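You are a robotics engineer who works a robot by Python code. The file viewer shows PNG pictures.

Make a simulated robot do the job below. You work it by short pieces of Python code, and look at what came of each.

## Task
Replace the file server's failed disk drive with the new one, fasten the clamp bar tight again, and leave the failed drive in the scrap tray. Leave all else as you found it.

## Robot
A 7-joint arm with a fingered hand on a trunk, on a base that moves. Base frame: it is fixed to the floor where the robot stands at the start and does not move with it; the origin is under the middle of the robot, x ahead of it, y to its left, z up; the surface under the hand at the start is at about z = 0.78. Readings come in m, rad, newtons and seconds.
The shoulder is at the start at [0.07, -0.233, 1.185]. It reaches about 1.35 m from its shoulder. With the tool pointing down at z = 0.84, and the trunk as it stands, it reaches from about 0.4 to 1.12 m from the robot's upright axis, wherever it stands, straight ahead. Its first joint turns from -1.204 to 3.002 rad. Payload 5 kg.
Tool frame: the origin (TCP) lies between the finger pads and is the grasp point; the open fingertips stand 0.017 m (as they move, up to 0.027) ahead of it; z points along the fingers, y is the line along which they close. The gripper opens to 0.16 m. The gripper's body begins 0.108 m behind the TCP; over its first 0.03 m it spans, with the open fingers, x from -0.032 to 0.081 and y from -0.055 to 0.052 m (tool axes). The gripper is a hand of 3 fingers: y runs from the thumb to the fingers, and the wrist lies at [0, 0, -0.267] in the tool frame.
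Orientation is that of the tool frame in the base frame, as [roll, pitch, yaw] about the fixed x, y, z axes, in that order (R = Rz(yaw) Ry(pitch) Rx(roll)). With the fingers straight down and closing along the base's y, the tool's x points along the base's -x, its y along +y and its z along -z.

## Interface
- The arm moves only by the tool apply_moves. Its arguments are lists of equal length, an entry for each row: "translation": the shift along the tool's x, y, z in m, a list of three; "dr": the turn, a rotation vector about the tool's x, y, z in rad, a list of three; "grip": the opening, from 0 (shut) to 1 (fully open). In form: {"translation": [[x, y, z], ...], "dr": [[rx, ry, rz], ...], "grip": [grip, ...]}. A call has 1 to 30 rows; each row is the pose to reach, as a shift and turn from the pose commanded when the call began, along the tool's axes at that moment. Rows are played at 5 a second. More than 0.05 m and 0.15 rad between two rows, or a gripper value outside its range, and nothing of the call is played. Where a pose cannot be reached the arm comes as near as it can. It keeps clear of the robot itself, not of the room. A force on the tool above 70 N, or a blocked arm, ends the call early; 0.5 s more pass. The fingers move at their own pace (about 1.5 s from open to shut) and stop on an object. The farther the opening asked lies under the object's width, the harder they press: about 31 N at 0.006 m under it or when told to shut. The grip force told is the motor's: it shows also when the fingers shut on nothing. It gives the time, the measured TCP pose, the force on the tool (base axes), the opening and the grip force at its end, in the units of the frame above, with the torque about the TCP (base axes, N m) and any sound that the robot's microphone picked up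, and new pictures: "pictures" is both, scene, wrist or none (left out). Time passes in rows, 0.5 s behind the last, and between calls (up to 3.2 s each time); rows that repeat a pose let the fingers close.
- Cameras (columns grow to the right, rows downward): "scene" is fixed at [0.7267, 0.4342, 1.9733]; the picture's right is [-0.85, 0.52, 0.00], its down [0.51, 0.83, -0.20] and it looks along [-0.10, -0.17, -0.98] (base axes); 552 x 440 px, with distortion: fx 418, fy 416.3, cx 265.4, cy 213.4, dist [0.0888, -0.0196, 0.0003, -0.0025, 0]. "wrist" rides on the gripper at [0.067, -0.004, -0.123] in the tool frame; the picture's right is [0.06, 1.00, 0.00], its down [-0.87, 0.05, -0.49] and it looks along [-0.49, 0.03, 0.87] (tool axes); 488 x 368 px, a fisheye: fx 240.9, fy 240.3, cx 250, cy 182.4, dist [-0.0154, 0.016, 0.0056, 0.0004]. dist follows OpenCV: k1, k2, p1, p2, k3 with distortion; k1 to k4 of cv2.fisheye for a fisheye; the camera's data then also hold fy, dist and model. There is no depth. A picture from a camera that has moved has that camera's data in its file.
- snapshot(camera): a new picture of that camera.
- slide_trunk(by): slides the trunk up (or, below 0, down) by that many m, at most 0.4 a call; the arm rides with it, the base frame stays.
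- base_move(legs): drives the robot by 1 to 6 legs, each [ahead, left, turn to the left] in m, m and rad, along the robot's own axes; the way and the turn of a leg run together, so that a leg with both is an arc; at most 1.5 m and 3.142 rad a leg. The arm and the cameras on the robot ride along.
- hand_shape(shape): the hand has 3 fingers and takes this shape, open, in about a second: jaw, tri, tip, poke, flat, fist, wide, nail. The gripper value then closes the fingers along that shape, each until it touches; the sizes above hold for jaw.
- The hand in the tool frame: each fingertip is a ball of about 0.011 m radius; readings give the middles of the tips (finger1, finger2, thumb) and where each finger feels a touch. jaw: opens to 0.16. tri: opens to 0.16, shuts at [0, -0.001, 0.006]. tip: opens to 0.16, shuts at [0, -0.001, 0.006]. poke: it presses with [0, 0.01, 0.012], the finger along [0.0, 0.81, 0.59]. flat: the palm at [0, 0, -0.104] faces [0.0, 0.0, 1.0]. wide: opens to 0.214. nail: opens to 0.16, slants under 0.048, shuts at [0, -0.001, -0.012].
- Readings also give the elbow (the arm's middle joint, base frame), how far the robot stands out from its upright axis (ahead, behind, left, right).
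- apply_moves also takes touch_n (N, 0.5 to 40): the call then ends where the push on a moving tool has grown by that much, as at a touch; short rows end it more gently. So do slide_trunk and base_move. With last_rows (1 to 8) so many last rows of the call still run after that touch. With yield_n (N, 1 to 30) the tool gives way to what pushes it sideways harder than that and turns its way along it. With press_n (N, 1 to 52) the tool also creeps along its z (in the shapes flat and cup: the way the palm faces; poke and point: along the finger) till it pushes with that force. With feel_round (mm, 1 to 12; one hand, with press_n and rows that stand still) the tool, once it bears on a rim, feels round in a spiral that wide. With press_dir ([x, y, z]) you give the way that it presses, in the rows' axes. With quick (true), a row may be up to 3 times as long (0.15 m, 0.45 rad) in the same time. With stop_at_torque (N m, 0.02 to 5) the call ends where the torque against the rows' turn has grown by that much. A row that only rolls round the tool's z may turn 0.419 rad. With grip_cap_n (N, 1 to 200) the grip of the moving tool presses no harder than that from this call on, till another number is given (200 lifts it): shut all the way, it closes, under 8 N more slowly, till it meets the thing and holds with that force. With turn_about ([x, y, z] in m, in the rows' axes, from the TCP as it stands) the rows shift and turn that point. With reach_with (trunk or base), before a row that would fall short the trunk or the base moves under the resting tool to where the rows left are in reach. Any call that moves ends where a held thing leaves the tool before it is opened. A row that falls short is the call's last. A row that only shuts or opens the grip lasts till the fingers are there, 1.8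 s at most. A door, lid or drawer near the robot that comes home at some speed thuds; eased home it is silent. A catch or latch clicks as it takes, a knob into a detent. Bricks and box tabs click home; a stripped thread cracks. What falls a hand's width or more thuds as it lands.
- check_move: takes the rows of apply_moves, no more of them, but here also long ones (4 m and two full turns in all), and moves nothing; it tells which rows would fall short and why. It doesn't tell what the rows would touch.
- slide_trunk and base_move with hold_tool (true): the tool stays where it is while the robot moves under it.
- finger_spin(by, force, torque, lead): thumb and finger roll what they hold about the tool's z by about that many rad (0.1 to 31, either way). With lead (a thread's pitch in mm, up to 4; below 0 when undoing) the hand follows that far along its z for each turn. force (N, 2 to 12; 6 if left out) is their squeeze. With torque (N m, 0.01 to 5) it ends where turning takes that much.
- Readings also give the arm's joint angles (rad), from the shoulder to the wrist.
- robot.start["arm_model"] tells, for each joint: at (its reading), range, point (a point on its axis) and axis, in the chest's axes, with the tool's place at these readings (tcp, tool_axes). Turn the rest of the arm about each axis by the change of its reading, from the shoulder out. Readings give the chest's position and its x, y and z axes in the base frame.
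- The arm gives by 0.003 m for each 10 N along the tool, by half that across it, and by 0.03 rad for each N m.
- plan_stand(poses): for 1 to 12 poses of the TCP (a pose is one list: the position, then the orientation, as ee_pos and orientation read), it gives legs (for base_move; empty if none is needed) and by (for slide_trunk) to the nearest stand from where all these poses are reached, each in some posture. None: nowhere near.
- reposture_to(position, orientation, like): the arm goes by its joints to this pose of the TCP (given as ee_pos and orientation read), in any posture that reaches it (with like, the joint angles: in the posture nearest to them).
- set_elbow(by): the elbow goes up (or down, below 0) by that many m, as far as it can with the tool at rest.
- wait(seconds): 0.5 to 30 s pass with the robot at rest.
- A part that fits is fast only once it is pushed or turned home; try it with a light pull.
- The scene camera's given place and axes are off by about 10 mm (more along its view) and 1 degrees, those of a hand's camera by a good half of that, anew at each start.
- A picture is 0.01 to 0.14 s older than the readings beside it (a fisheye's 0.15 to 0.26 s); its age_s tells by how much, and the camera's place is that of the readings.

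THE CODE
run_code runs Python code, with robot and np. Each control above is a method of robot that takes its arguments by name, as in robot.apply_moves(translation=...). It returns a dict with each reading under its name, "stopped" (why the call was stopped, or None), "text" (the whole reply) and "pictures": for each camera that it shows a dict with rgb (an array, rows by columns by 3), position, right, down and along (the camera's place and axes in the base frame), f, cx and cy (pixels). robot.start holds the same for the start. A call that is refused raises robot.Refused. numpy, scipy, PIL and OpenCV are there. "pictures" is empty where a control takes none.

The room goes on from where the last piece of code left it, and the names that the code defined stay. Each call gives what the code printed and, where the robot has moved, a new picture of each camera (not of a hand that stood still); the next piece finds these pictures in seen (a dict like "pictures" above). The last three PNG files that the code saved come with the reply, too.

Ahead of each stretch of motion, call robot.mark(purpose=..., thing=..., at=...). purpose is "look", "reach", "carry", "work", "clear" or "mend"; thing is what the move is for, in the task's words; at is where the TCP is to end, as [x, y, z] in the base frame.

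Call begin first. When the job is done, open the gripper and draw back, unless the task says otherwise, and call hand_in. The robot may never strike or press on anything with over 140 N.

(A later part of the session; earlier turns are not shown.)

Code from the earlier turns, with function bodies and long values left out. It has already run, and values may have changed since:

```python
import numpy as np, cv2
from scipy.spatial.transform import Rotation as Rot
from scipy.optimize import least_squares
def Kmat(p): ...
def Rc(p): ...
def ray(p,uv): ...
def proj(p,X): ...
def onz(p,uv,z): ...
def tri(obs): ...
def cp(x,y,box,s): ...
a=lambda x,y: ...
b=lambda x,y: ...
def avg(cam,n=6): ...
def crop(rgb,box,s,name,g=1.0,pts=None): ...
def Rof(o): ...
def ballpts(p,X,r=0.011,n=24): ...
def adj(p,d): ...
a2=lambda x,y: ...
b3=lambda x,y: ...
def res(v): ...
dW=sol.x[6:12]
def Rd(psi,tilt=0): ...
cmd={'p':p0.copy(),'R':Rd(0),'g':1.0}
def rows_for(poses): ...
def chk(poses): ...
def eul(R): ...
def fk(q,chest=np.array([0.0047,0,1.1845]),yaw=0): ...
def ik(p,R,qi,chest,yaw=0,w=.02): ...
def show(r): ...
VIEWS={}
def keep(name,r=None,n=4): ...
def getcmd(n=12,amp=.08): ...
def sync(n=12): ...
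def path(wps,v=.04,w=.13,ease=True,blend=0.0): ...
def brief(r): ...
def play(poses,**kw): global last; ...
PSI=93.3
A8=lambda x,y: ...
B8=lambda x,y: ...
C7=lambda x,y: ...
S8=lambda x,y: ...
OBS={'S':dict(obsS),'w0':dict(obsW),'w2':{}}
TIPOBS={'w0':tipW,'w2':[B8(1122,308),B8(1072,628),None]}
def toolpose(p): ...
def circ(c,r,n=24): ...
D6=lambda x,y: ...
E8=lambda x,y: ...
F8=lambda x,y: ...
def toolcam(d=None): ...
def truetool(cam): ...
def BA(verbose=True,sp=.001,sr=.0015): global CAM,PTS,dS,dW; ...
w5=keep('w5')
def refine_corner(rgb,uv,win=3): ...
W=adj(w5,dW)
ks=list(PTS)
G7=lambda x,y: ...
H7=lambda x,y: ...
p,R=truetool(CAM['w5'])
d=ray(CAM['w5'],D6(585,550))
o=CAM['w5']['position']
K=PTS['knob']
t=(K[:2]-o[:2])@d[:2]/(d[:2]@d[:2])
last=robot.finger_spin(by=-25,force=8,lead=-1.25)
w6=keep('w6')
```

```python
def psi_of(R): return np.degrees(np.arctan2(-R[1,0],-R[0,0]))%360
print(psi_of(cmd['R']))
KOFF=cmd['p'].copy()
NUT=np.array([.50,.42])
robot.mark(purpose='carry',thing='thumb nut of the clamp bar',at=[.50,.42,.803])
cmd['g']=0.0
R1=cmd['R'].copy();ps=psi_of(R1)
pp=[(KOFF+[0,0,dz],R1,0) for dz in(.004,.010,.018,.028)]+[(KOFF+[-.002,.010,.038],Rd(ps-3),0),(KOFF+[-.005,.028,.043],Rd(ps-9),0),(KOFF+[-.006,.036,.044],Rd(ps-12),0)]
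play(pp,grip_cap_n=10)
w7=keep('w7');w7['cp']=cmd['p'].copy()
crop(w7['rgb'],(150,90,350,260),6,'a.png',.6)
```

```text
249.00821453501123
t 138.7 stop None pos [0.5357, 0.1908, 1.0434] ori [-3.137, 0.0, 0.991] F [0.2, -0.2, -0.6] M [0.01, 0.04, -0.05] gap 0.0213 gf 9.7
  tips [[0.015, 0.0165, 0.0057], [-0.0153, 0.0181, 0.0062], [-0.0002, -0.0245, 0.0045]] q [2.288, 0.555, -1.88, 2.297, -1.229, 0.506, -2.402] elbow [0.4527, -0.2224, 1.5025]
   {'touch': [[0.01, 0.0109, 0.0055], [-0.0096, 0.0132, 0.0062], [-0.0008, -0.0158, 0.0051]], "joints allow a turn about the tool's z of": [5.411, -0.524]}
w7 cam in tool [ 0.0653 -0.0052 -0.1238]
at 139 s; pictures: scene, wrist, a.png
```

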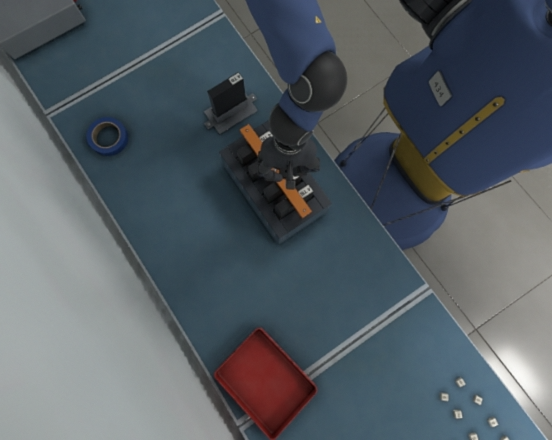

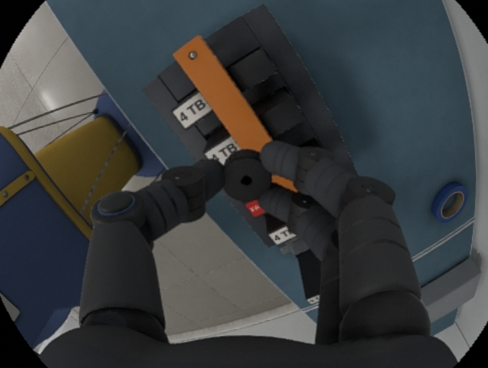

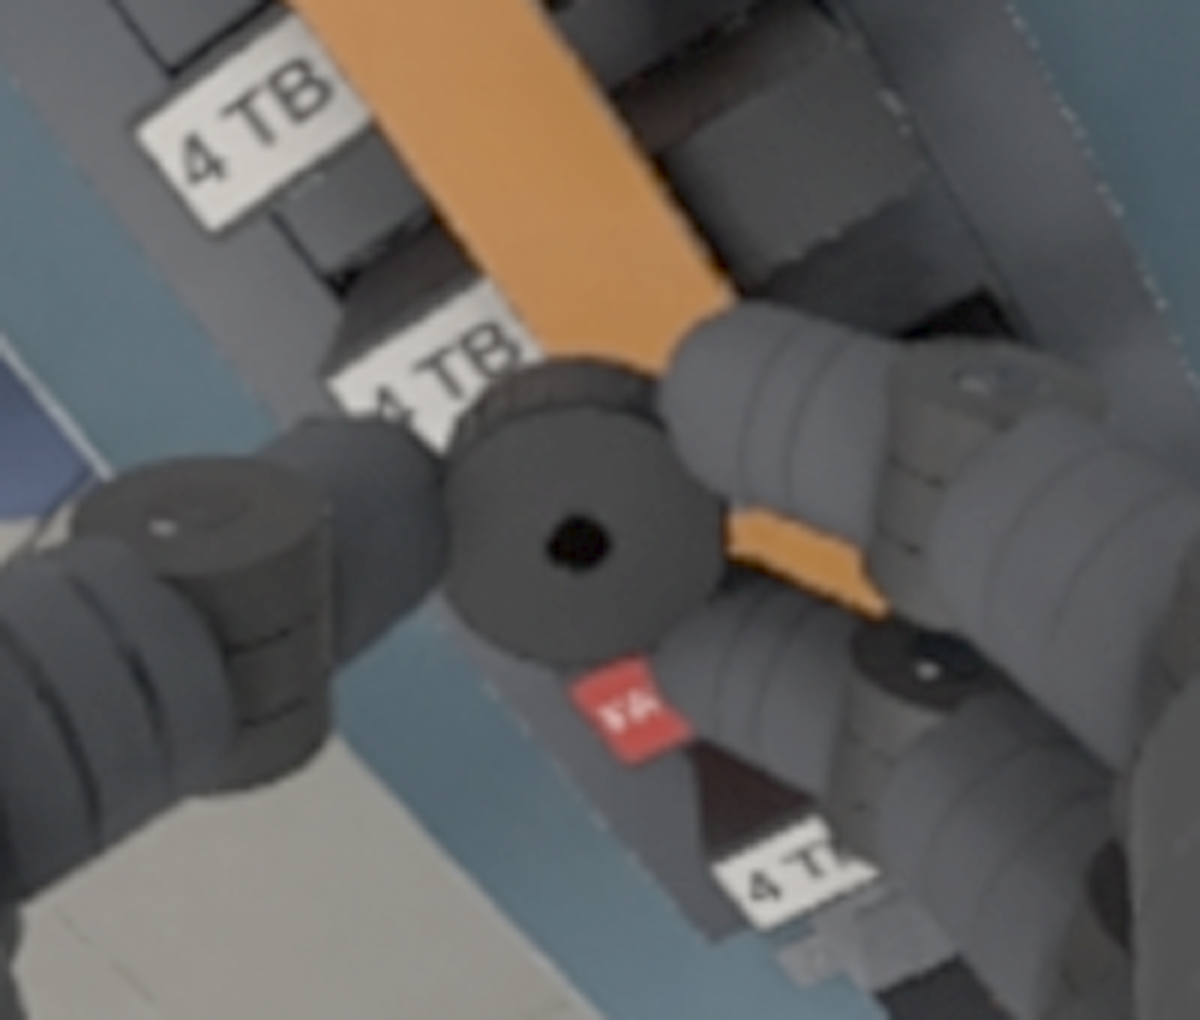

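```python
pp=path([([.51,.34,1.04],Rd(180),0),([.50,.42,.96],Rd(130),0),([.50,.42,.845],Rd(PSI),0)],blend=1.5);print(len(pp));z=chk(pp)
assert 'would fall short' not in z
play(pp)
w8=keep('w8');w8['cp']=cmd['p'].copy();S8p=avg('scene',4)
crop(S8p['rgb'],(235,120,325,225),10,'a.png',.6)
crop(w8['rgb'],(150,90,350,260),6,'b.png',.6)
```

```text
21
every row is in reach
fingertips at the last pose, as now bent (base frame): [[0.484, 0.404, 0.84], [0.481, 0.434, 0.84], [0.525, 0.421, 0.841]]
t 143.4 stop None pos [0.4989, 0.4192, 0.8455] ori [-3.141, 0.006, -1.516] F [0.2, -0.1, -0.3] M [0.02, 0.0, -0.04] gap 0.0213 gf 9.8
  tips [[0.015, 0.0165, 0.0057], [-0.0153, 0.0181, 0.0062], [-0.0002, -0.0245, 0.0045]] q [1.89, 0.082, -1.833, 2.135, -1.201, 0.141, 0.41] elbow [0.6073, 0.0324, 1.3515]
   {'touch': [[0.0095, 0.0109, 0.006], [-0.0085, 0.0136, 0.0061], [-0.0003, -0.0156, 0.0053]], "joints allow a turn about the tool's z of": [2.618, -3.491]}
w8 cam in tool [ 0.0661 -0.0041 -0.1236]
at 143 s; pictures: scene, wrist, a.png, b.png
```

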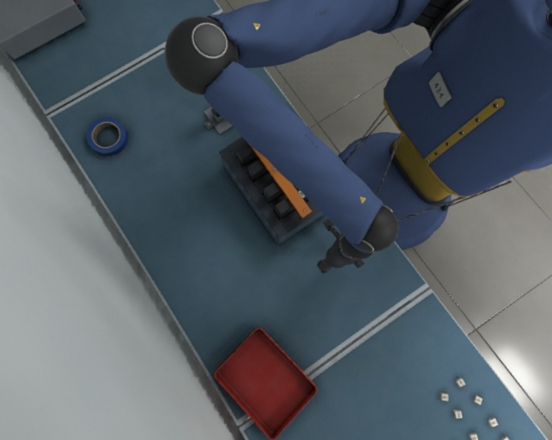

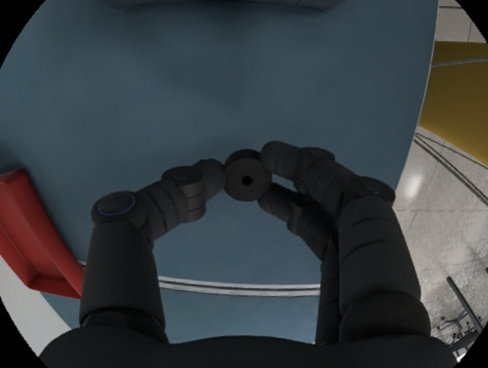

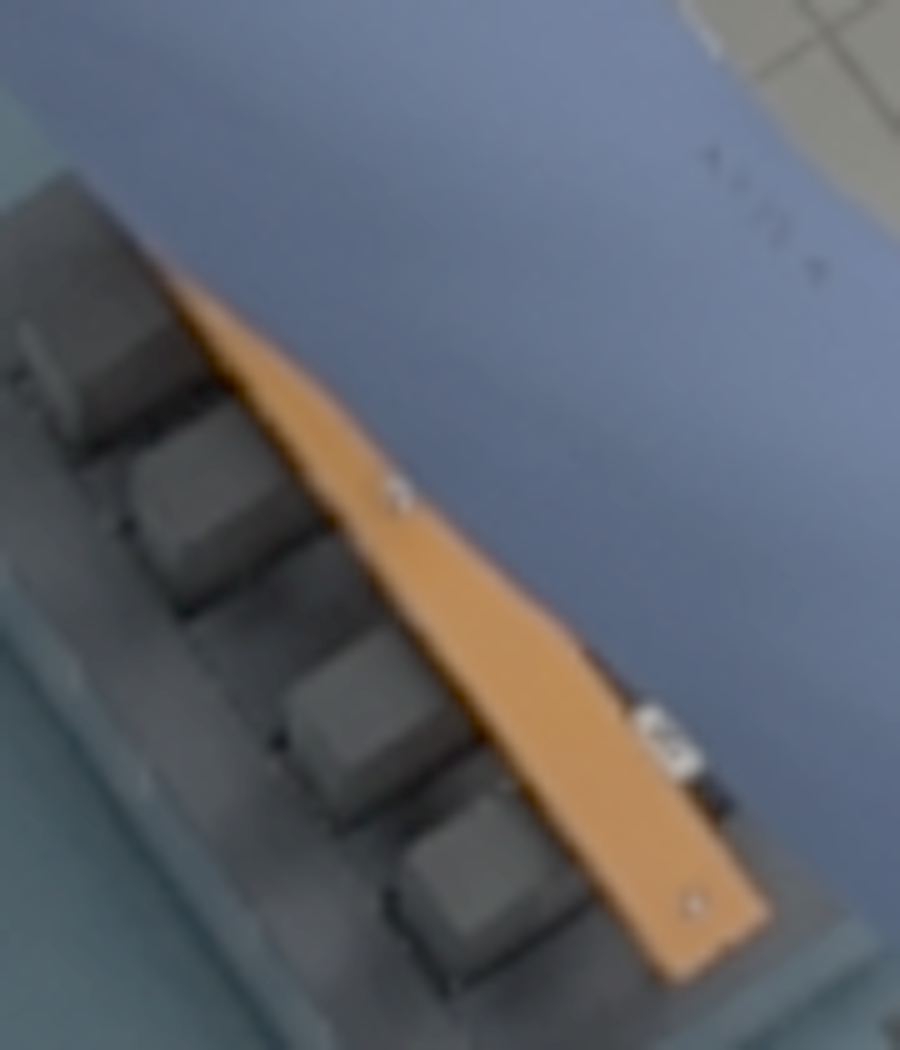

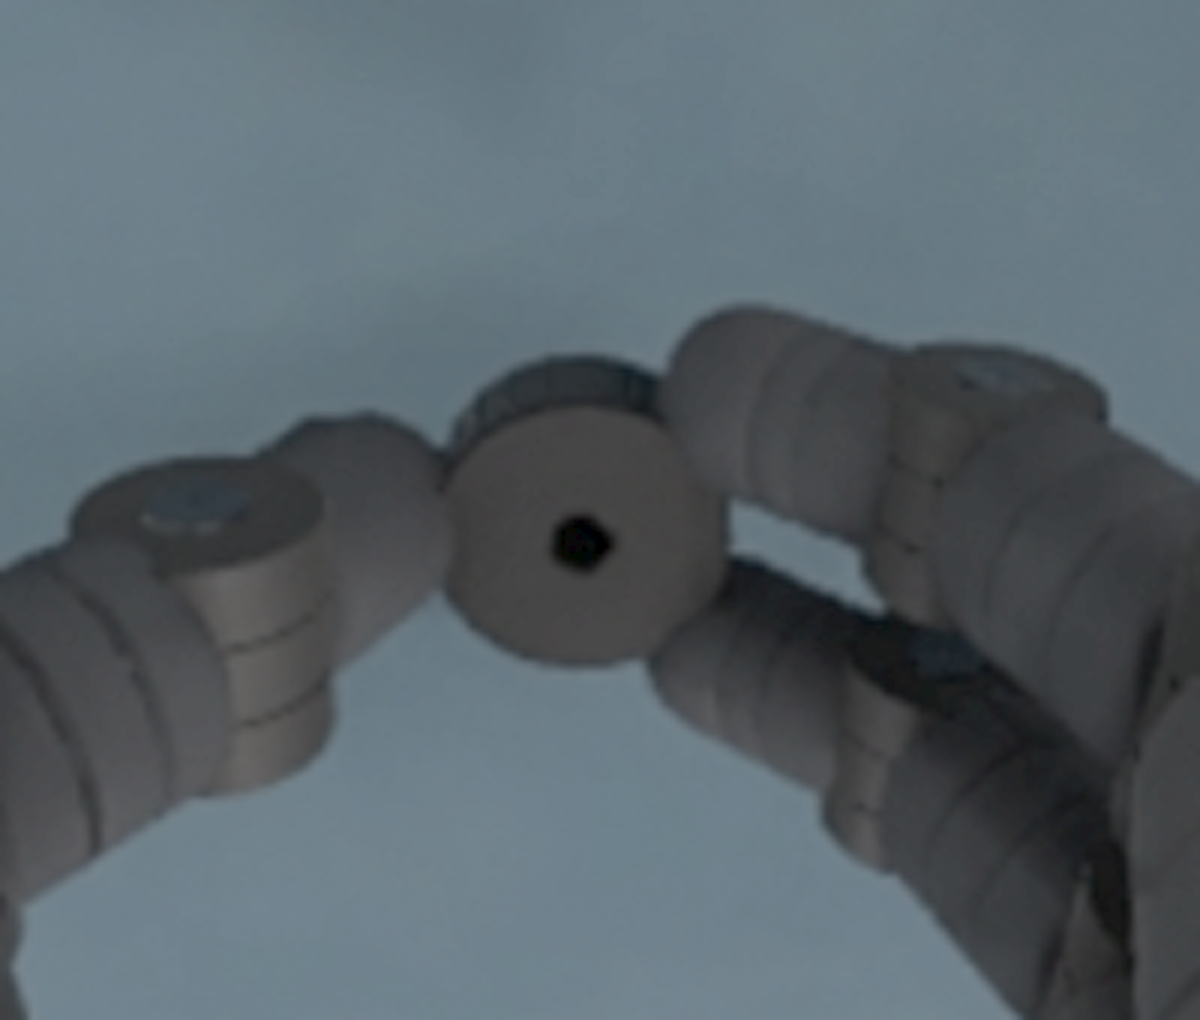

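```python
zs=[.835,.825,.816,.811,.808,.806,.804,.802,.800,.798,.796,.794]
play([([.50,.42,z],Rd(PSI),0) for z in zs],touch_n=2.5)
w9=keep('w9');w9['cp']=cmd['p'].copy()
crop(w9['rgb'],(150,90,350,260),6,'b.png',.6)
```

```text
t 146.5 stop stopped in row 10: the force on the tool changed by as much as was asked; the commanded pose now lies on the row's line, as far along as the tool got pos [0.501, 0.4212, 0.8031] ori [3.142, 0.007, -1.515] F [0.4, 1.4, 0.6] M [-0.01, 0.0, -0.01] gap 0.0212 gf 10.0
  tips [[0.015, 0.0165, 0.0057], [-0.0153, 0.0181, 0.0062], [-0.0002, -0.0245, 0.0045]] q [1.838, 0.065, -1.885, 2.117, -1.178, 0.072, 0.398] elbow [0.6185, 0.0409, 1.322]
   {'touch': [[0.0101, 0.0105, 0.006], [-0.0091, 0.0126, 0.0054], [-0.0006, -0.0155, 0.0058]], "joints allow a turn about the tool's z of": [2.618, -3.491], 'stopped in row 10': "the force on the tool changed by as much as was asked; the commanded pose now lies on the row's line, as far along as the tool got"}
cmd [0.4997 0.4199 0.8022] dp [-0.2988 -0.1442  8.1589] dR deg [ 0.1034  0.3335 -0.0448] fit 0.00043 meas-cmd [1.2988 1.3442 0.9411]
w9 cam in tool [ 0.0665 -0.0024 -0.1238]
at 146 s; pictures: scene, wrist, b.png
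```

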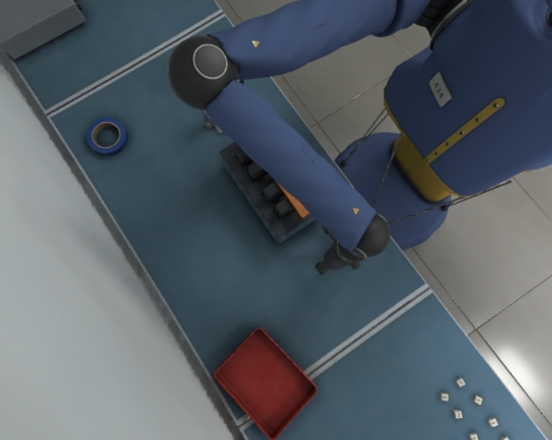

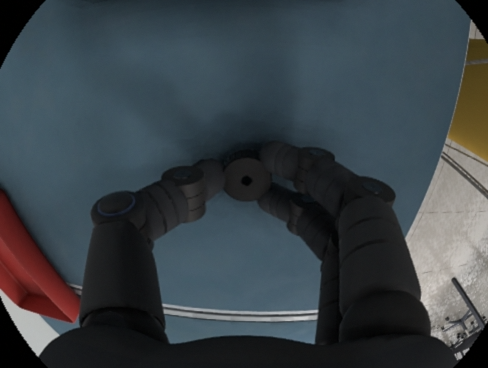

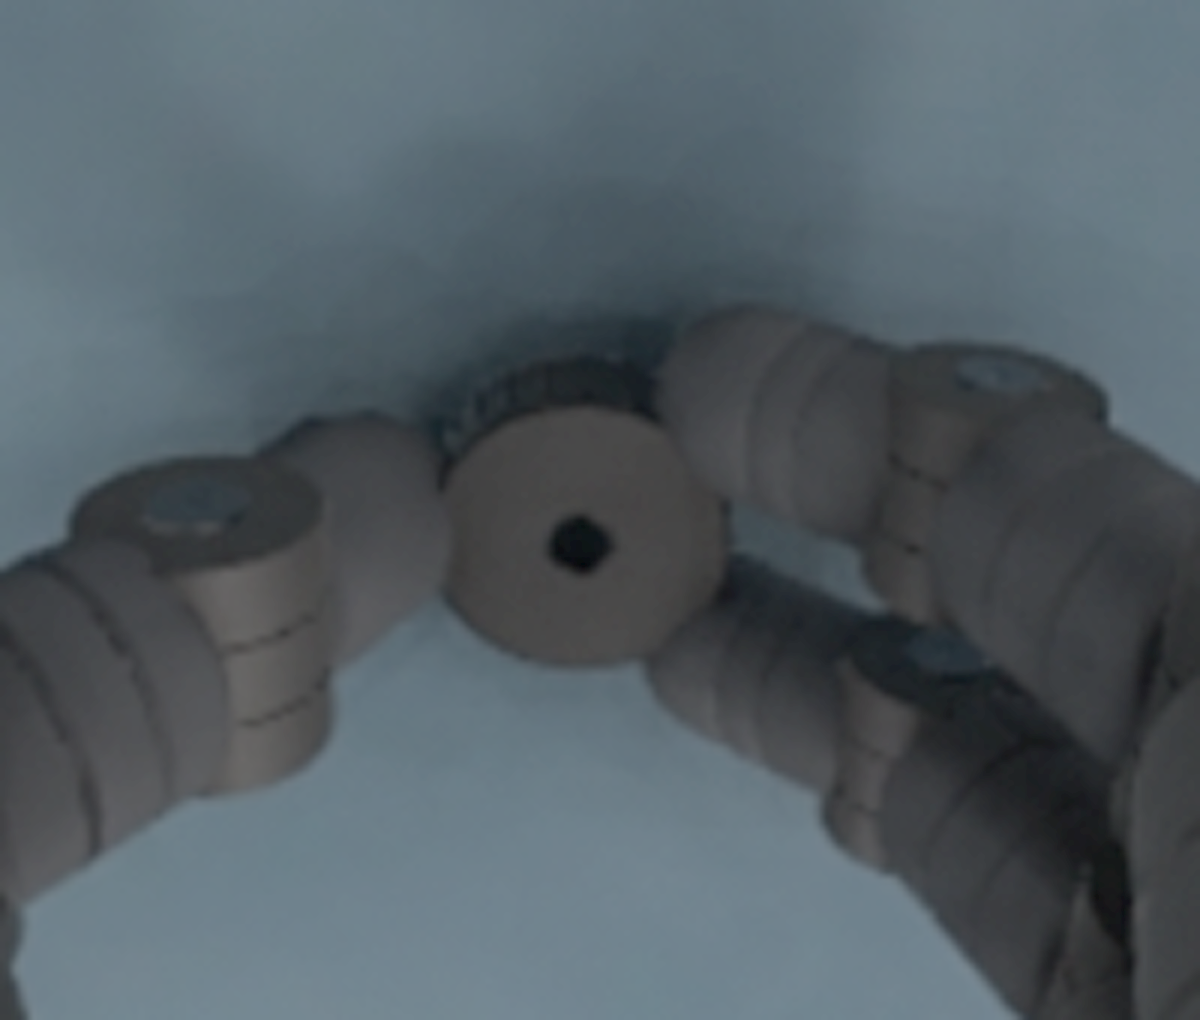

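```python
NUTP=cmd['p'].copy()
robot.mark(purpose='clear',thing='thumb nut of the clamp bar',at=[.4997,.42,.86])
play([(NUTP,Rd(PSI),.22),(NUTP,Rd(PSI),.3),(NUTP+[0,0,.012],Rd(PSI),.3),(NUTP+[0,0,.035],Rd(PSI),.3),(NUTP+[0,0,.06],Rd(PSI),.3)])
w10=keep('w10');w10['cp']=cmd['p'].copy()
robot.mark(purpose='reach',thing='clamp bar',at=[.5417,.1558,.977])
pp=path([([.503,.41,1.0],Rd(PSI),.3),([.52,.32,1.045],Rd(PSI),.3),([.5417,.18,1.04],Rd(PSI),.3),([.5417,.1558,1.015],Rd(PSI),.3)],blend=1.0);print(len(pp))
play(pp)
w11=keep('w11');w11['cp']=cmd['p'].copy()
crop(w10['rgb'],(150,60,350,230),5,'a.png',.6)
crop(w11['rgb'],(150,60,350,280),6,'b.png',.6,proj(adj(w11,dW),[[.5417,.1558,.9702],[.5417,.1558,.975],[.5417,.1558,.98],PTS['pinL']]))
```

```text
t 148.7 stop None pos [0.4999, 0.4197, 0.8633] ori [-3.137, 0.0, -1.515] F [0.0, 0.4, 0.6] M [-0.02, 0.01, 0.0] gap 0.0482 gf 0.1
  tips [[0.0146, 0.0354, 0.006], [-0.0144, 0.0335, 0.0067], [-0.0002, -0.0357, 0.0047]] q [1.908, 0.084, -1.812, 2.138, -1.218, 0.166, 0.414] elbow [0.6044, 0.0289, 1.3638]
   {"joints allow a turn about the tool's z of": [2.618, -3.491]}
w10 cam in tool [ 0.0655 -0.003  -0.1224]
12
t 151.4 stop None pos [0.5395, 0.1564, 1.0154] ori [-3.137, 0.001, -1.515] F [1.0, 0.0, 0.3] M [-0.03, 0.0, -0.02] gap 0.0483 gf 0.1
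  tips [[0.0146, 0.0354, 0.006], [-0.0143, 0.0351, 0.0061], [-0.0002, -0.0357, 0.0047]] q [2.257, 0.618, -1.918, 2.328, -1.239, 0.44, 0.058] elbow [0.446, -0.255, 1.4806]
   {"joints allow a turn about the tool's z of": [2.967, -2.967]}
w11 cam in tool [ 0.0674 -0.0043 -0.1242]
at 151 s; pictures: scene, wrist, a.png, b.png
```

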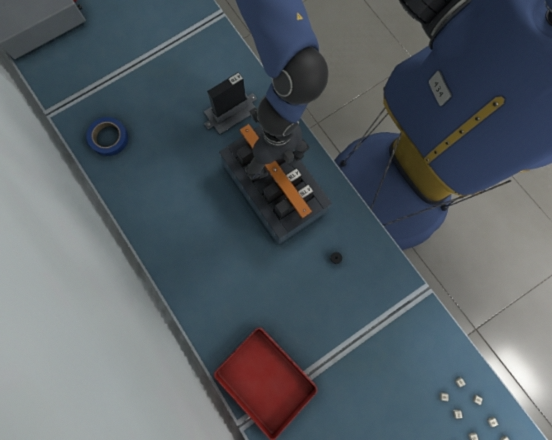

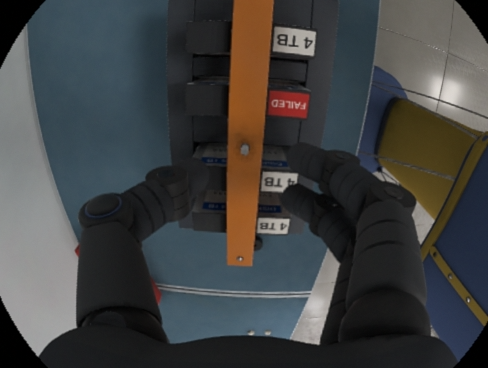

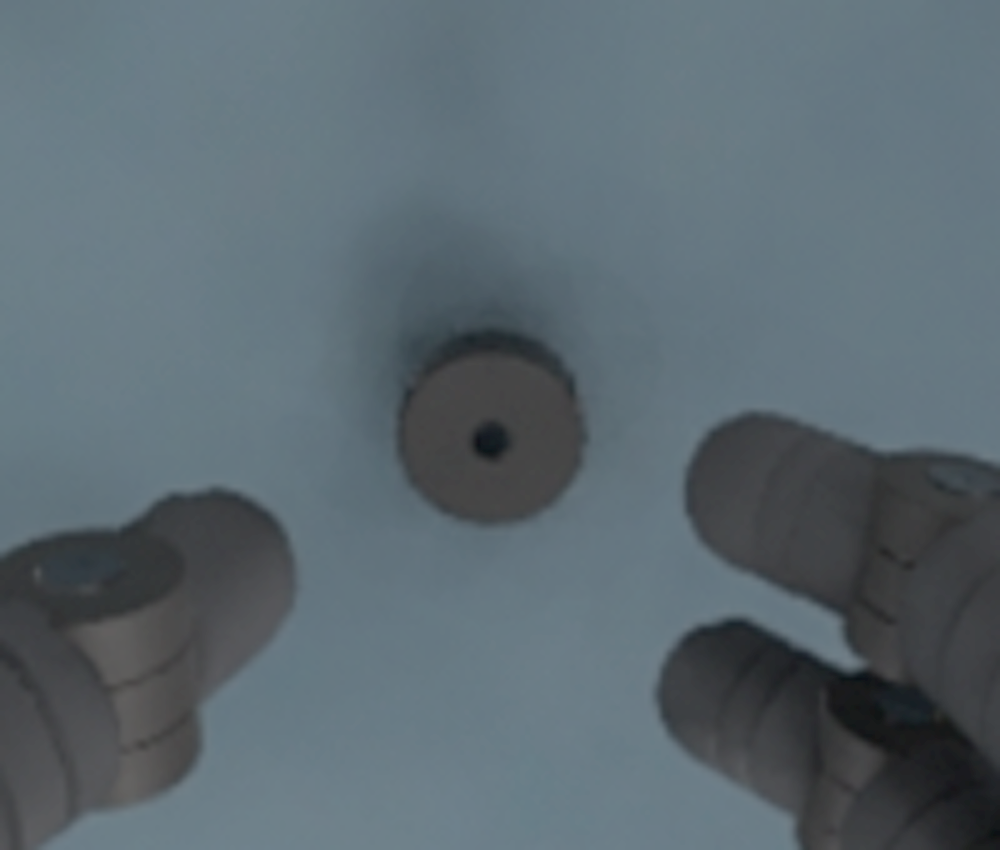

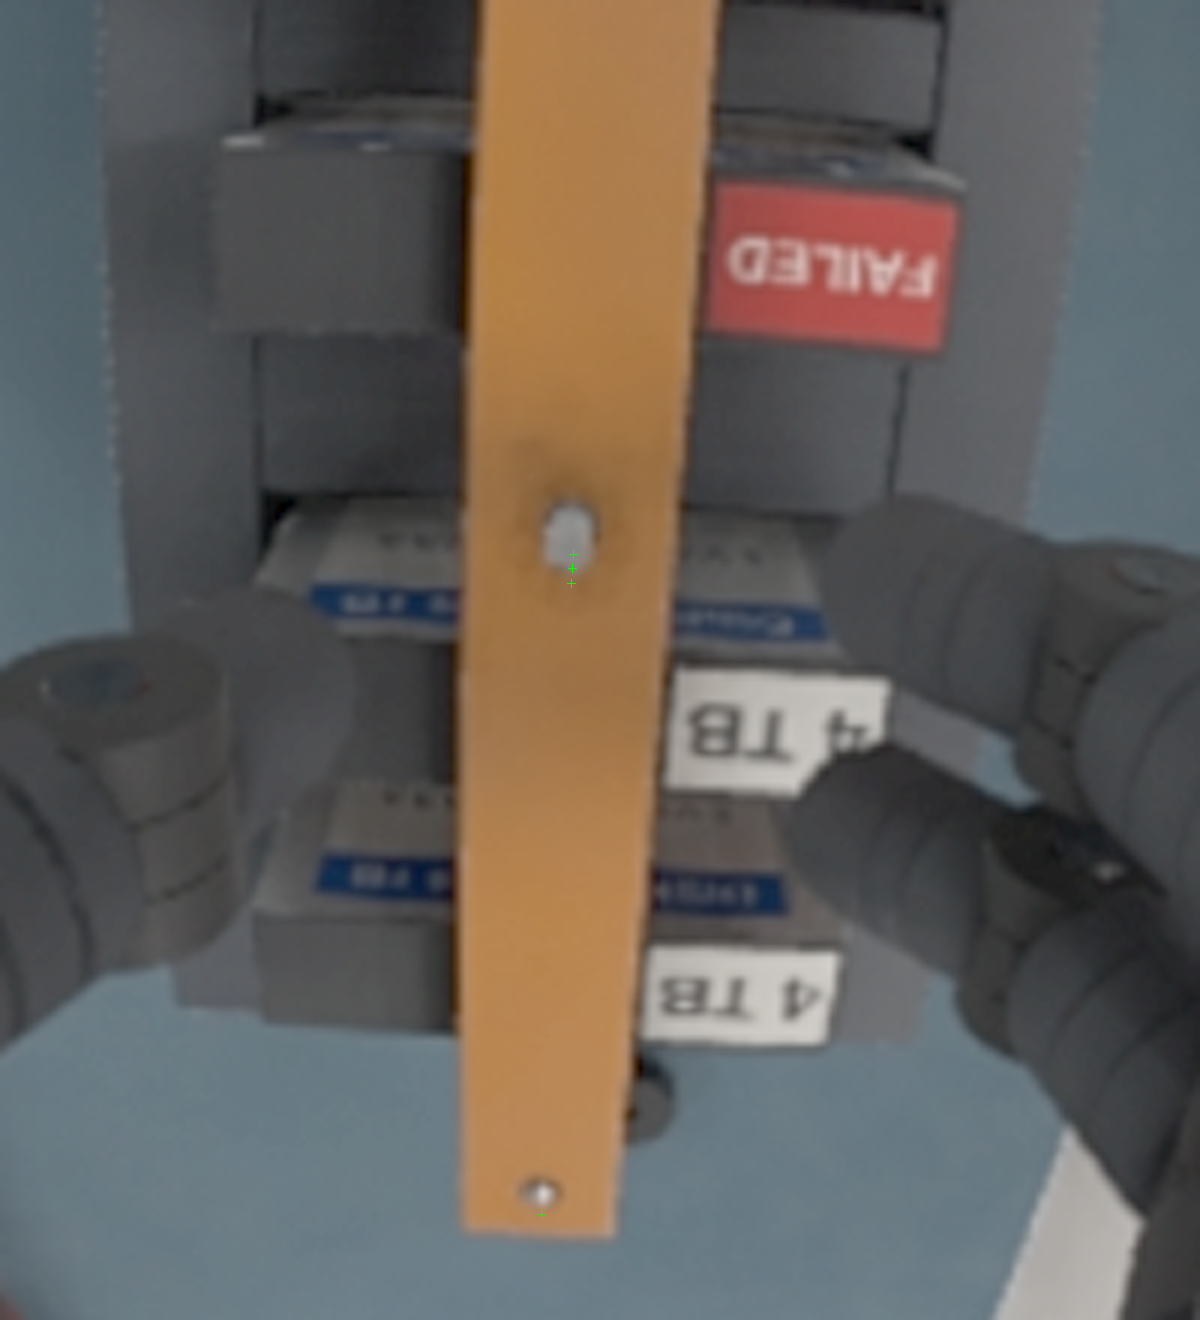

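```python
from scipy.ndimage import map_coordinates, gaussian_filter
def camat(p,R):
    tc=toolcam();q=dict(tc);q['position']=p+R@tc['position'];q['right'],q['down'],q['along']=(R@Rc(tc)).T;return q
def edge_meas(img,cam,A,B,inside,n=8,rng_=6,minc=25):
    """bright side is toward the 3D point 'inside'; returns list of (X, uv, normal)"""
    out=[]
    for t in np.linspace(.15,.85,n):
        X=A+t*(B-A);u=proj(cam,X);d=proj(cam,X+.01*(B-A))-u;d/=np.linalg.norm(d);nn=np.array([-d[1],d[0]])
        if nn@(proj(cam,X+.02*(inside-X))-u)<0:nn=-nn
        s=np.arange(-rng_,rng_+.01,.1);pts=u+np.outer(s,nn)
        if pts.min()<1 or pts[:,0].max()>486 or pts[:,1].max()>366:continue
        v=np.mean([map_coordinates(img,(pts+k*d).T[::-1],order=3) for k in(-1,0,1)],0)
        g=np.convolve(np.gradient(v,.1),np.ones(9)/9,'same');i=np.argmax(g[5:-5])+5
        if g[i]>minc:out.append((X,u+s[i]*nn,nn))
    return out
def lab_edges(names=('lab1','lab3','lab4')):
    E=[]
    for l in names:
        c=[PTS[l+' '+k] for k in('nL','nR','fR','fL')];m=np.mean(c,0)
        E+=[(c[0],c[1],m),(c[1],c[2],m),(c[3],c[0],m)]
    return E
def locate(view,E=None,verbose=True):
    E=E or lab_edges()
    img=gaussian_filter(view['rgb'][...,2].astype(float),.5)
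    p0_,R0_=toolpose(view);pm=np.mean([p0_,view['ee']]+([view['cp']] if 'cp' in view else []),0)
    x=np.zeros(6)
    for it,rr in enumerate((6,3,2)):
        cam=camat(pm+x[:3],Rot.from_rotvec(x[3:]).as_matrix()@R0_)
        M=[m for e in E for m in edge_meas(img,cam,*e,rng_=rr)]
        X=np.array([m[0] for m in M]);U=np.array([m[1] for m in M]);N=np.array([m[2] for m in M])
        f=lambda x:np.r_[((proj(camat(pm+x[:3],Rot.from_rotvec(x[3:]).as_matrix()@R0_),X)-U)*N).sum(1)/.5,x[:3]/.002,x[3:]/.001]
        s=least_squares(f,x,loss='soft_l1',x_scale=.001);x=s.x
    p=pm+x[:3];R=Rot.from_rotvec(x[3:]).as_matrix()@R0_
    if verbose:print('located',p,'n',len(M),'rms',round(np.sqrt(np.mean(s.fun[:-6]**2))*.5,2),'vs cam',((p-p0_)*1000).round(1),'vs ee',((p-view['ee'])*1000).round(1),'vs cmd',((p-view.get('cp',p))*1000).round(1),'psi',round(psi_of(R),2),'z axis',R[:,2])
    view['tp'],view['tR'],view['cam']=p,R,camat(p,R)
    return p,R
for v in('w0','w1','w2','w3','w4','w5','w6','w11'):
    print(v,end=' ');locate(VIEWS[v])
```

```text
w0 located [0.4835 0.3119 1.0891] n 72 rms 0.13 vs cam [0.1 0.9 0.5] vs ee [-1.1 -1.2  1.2] vs cmd [0. 0. 0.] psi 0.02 z axis [-0.001  -0.0006 -1.    ]
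w1 located [0.4839 0.307  1.0886] n 72 rms 0.19 vs cam [ 0.7 -1.9  0.6] vs ee [-0.2 -0.6 -0.3] vs cmd [0. 0. 0.] psi 359.93 z axis [-0.001   0.0005 -1.    ]
w2 located [0.5429 0.1564 1.049 ] n 72 rms 0.23 vs cam [-0.4 -2.2 -0.7] vs ee [-1.  -1.  -0.6] vs cmd [-0.1 -0.6 -1. ] psi 93.25 z axis [-0.003  -0.0004 -1.    ]
w3 located [0.5402 0.1586 0.9925] n 54 rms 0.27 vs cam [0.5 0.1 1. ] vs ee [-0.3  1.6  0.2] vs cmd [-0.8  1.6  0.5] psi 93.24 z axis [-0.0031 -0.0008 -1.    ]
w4 located [0.5421 0.1559 0.9919] n 48 rms 0.28 vs cam [0.1 1.1 1.2] vs ee [0.3 0.5 1.2] vs cmd [ 0.3  1.6 -0.1] psi 93.16 z axis [-0.0037  0.0006 -1.    ]
w5 located [0.5418 0.1566 0.9947] n 72 rms 0.38 vs cam [ 1.3  0.4 -0.3] vs ee [ 0.2 -0.3  0.5] vs cmd [-0.2  0.8  1.1] psi 248.18 z axis [-0.0091  0.0115 -0.9999]
w6 located [0.5422 0.1553 1.001 ] n 72 rms 0.35 vs cam [1.3 0.3 0.2] vs ee [1.3 0.2 0.1] vs cmd [0.3 0.5 0.8] psi 249.0 z axis [-0.0108  0.0077 -0.9999]
w11 located [0.5389 0.1591 1.0192] n 66 rms 0.28 vs cam [-0.8  2.9  2.4] vs ee [-0.6  2.7  3.8] vs cmd [-2.8  3.3  4.2] psi 93.33 z axis [ 0.0048  0.0029 -1.    ]
at 151 s; pictures: none, as the robot has not moved
```

```python
z=robot.snapshot(camera='wrist');print({k:v for k,v in z.items() if k!='pictures'}, z['pictures']['wrist']['age_s'])
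w11b=keep('w11b');w11b['cp']=cmd['p'].copy();locate(w11b)
print(w11b['position'],w11['position'],seen['wrist']['position'])
s=dict(seen['wrist']);s['ee']=w11['ee'];s['cp']=w11['cp'];locate(s)
```

```text
{'stopped': None, 'text': 'taken', 'taken': ''} 0.211
w11b cam in tool [ 0.0674 -0.0043 -0.1242]
located [0.5389 0.1591 1.0191] n 66 rms 0.27 vs cam [-0.8  2.9  2.4] vs ee [-0.6  2.7  3.7] vs cmd [-2.8  3.3  4.1] psi 93.33 z axis [ 0.0048  0.0029 -1.    ]
[0.547  0.0892 1.1396] [0.547  0.0892 1.1396] [0.547  0.0892 1.1396]
located [0.5389 0.1591 1.0191] n 66 rms 0.27 vs cam [-0.8  2.9  2.4] vs ee [-0.6  2.7  3.7] vs cmd [-2.8  3.3  4.1] psi 93.33 z axis [ 0.0048  0.0029 -1.    ]
at 151 s; pictures: none, as the robot has not moved
```

```python
BARP=np.array([.5420,.1550,.9770])
pp=[(BARP+[0,0,dz],Rd(PSI),g) for dz,g in((.028,.3),(.016,.28),(.007,.26),(.002,.25),(0,.24),(0,.18),(0,0),(0,0),(0,0))]
play(pp,grip_cap_n=25)
w12=keep('w12');w12['cp']=cmd['p'].copy();locate(w12)
crop(w12['rgb'],(150,60,350,310),5,'b.png',.6)
```

```text
t 154.0 stop None pos [0.5418, 0.1564, 0.9771] ori [-3.137, 0.0, -1.515] F [-2.3, -1.1, 2.3] M [-0.01, 0.0, 0.0] gap 0.0263 gf 4.9
  tips [[0.015, 0.0229, 0.0066], [-0.0151, 0.0226, 0.0063], [0.0002, -0.0219, 0.0042]] q [2.208, 0.609, -1.951, 2.34, -1.216, 0.365, 0.07] elbow [0.4625, -0.2495, 1.4605]
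   {'mean force': [-0.18, 0.04, 0.99], 'touch': [[0.0146, 0.0145, 0.0096], [-0.0145, 0.0137, 0.0099], [-0.0006, -0.014, 0.0096]], "joints allow a turn about the tool's z of": [2.967, -2.967]}
w12 cam in tool [ 0.0667 -0.0034 -0.1235]
located [0.5412 0.1566 0.9786] n 53 rms 0.28 vs cam [ 0.1 -0.   1.1] vs ee [-0.6  0.2  1.5] vs cmd [-0.8  1.6  1.6] psi 93.33 z axis [ 0.0056 -0.0007 -1.    ]
at 154 s; pictures: scene, wrist, b.png
```

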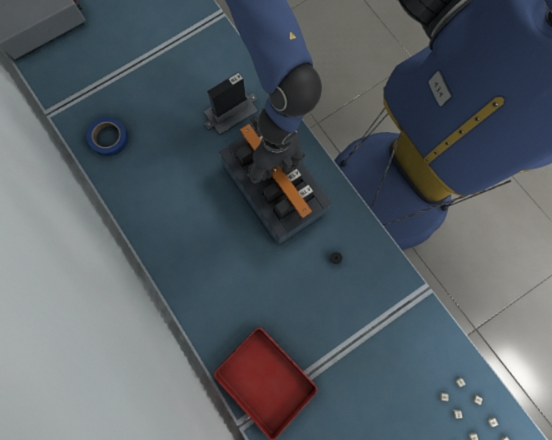

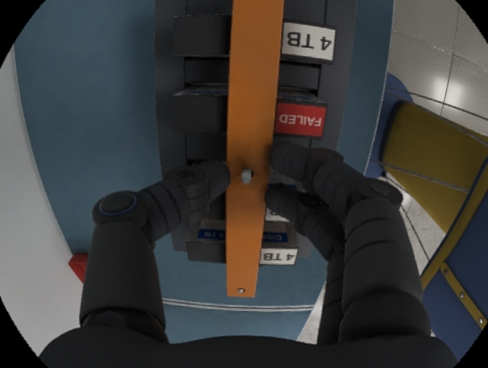

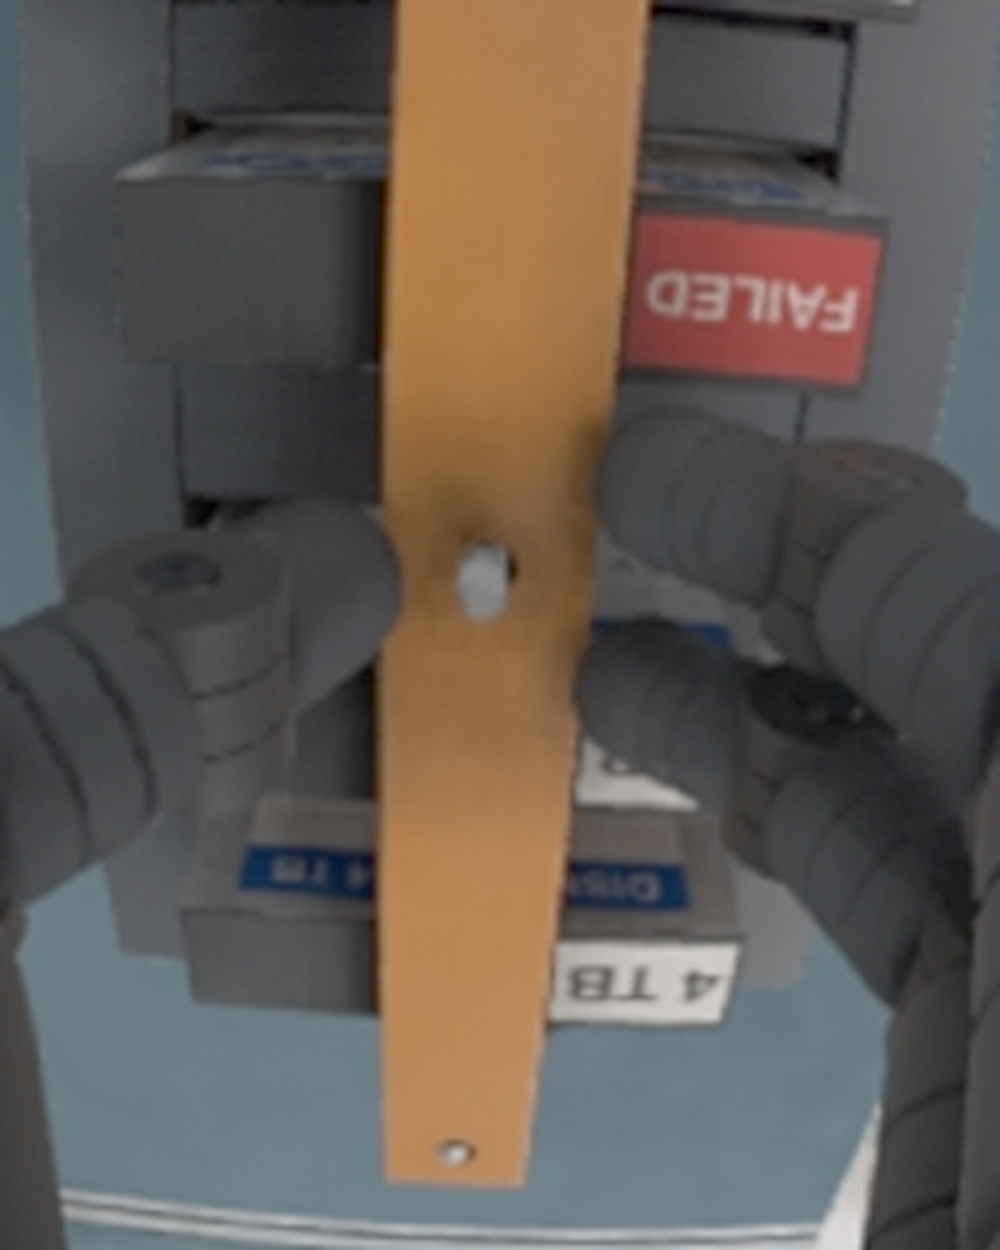

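```python
robot.mark(purpose='mend',thing='clamp bar',at=[.542,.1545,.974])
BARP=np.array([.5420,.1545,.9738])
play([(BARP+[0,0,.003],Rd(PSI),.21),(BARP,Rd(PSI),.21),(BARP,Rd(PSI),0),(BARP,Rd(PSI),0),(BARP,Rd(PSI),0)],grip_cap_n=25)
w13=keep('w13');w13['cp']=cmd['p'].copy();locate(w13)
crop(w13['rgb'],(150,60,350,310),5,'b.png',.6)
```

```text
t 156.2 stop None pos [0.541, 0.1535, 0.974] ori [-3.136, 0.0, -1.515] F [2.0, -0.5, 1.1] M [-0.02, -0.06, 0.0] gap 0.0245 gf 25.1
  tips [[0.0152, 0.0216, 0.0056], [-0.0149, 0.0226, 0.0056], [0.0002, -0.0219, 0.0042]] q [2.204, 0.611, -1.953, 2.344, -1.216, 0.358, 0.07] elbow [0.4676, -0.2496, 1.4577]
   {'mean force': [0.44, -0.23, -0.08], 'touch': [[0.0149, 0.0141, 0.0064], [-0.0153, 0.0142, 0.0054], [0.0004, -0.0138, 0.0071]], "joints allow a turn about the tool's z of": [2.967, -2.967]}
w13 cam in tool [ 0.066  -0.0043 -0.1234]
located [0.5414 0.1553 0.9755] n 54 rms 0.32 vs cam [0.3 0.8 1.1] vs ee [0.4 1.8 1.5] vs cmd [-0.6  0.8  1.7] psi 93.25 z axis [ 0.0051  0.0003 -1.    ]
at 156 s; pictures: scene, wrist, b.png
```

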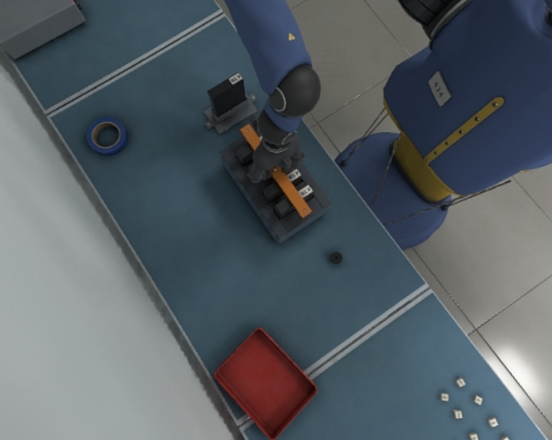

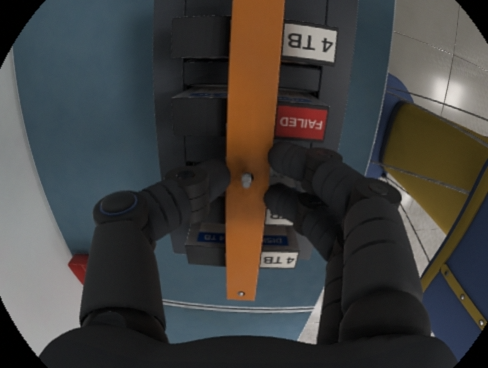

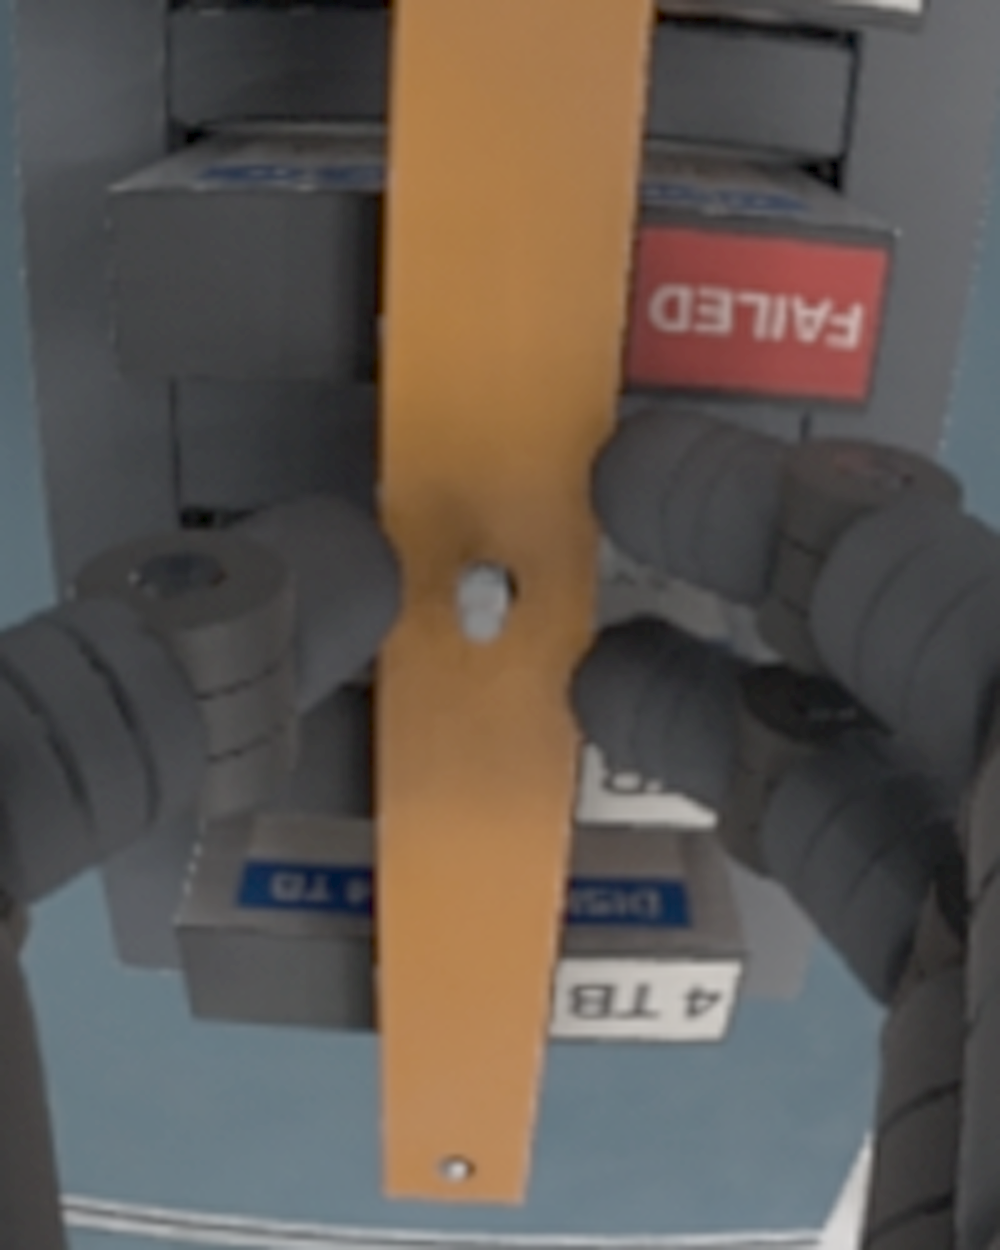

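```python
BARPUT=np.array([.765,.16,.794])
robot.mark(purpose='carry',thing='clamp bar',at=BARPUT.tolist())
play([(BARP+[0,0,dz],Rd(PSI),0) for dz in(.003,.007,.012,.017,.022,.027,.032,.036,.037)],touch_n=12)
w14=keep('w14');w14['cp']=cmd['p'].copy();locate(w14)
crop(w14['rgb'],(150,60,350,310),5,'b.png',.6)
```

```text
t 158.2 stop stopped in row 8: the held thing left the tool; the commanded pose is now the measured one pos [0.54, 0.1558, 1.0025] ori [-3.137, 0.0, -1.515] F [-0.6, -0.6, 0.2] M [-0.03, 0.02, -0.02] gap 0.0046 gf 25.5
  tips [[0.0154, 0.0069, 0.0031], [-0.0153, 0.0068, 0.003], [-0.0001, -0.0023, -0.0001]] q [2.238, 0.616, -1.922, 2.334, -1.239, 0.417, 0.063] elbow [0.4536, -0.253, 1.4724]
   {"joints allow a turn about the tool's z of": [2.967, -2.967], 'stopped in row 8': 'the held thing left the tool; the commanded pose is now the measured one'}
cmd [0.5406 0.1546 1.0038] dp [-1.4493  0.1234 -6.9576] dR deg [ 0.049  -0.3299 -0.1193] fit 0.00041 meas-cmd [-0.5507  1.1766 -1.3424]
w14 cam in tool [ 0.067  -0.0039 -0.1237]
located [0.54   0.1564 1.0049] n 43 rms 0.24 vs cam [0.2 0.7 1.7] vs ee [0.  0.6 2.4] vs cmd [-0.5  1.8  1. ] psi 93.27 z axis [ 0.0044 -0.0004 -1.    ]
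at 158 s; pictures: scene, wrist, b.png
```

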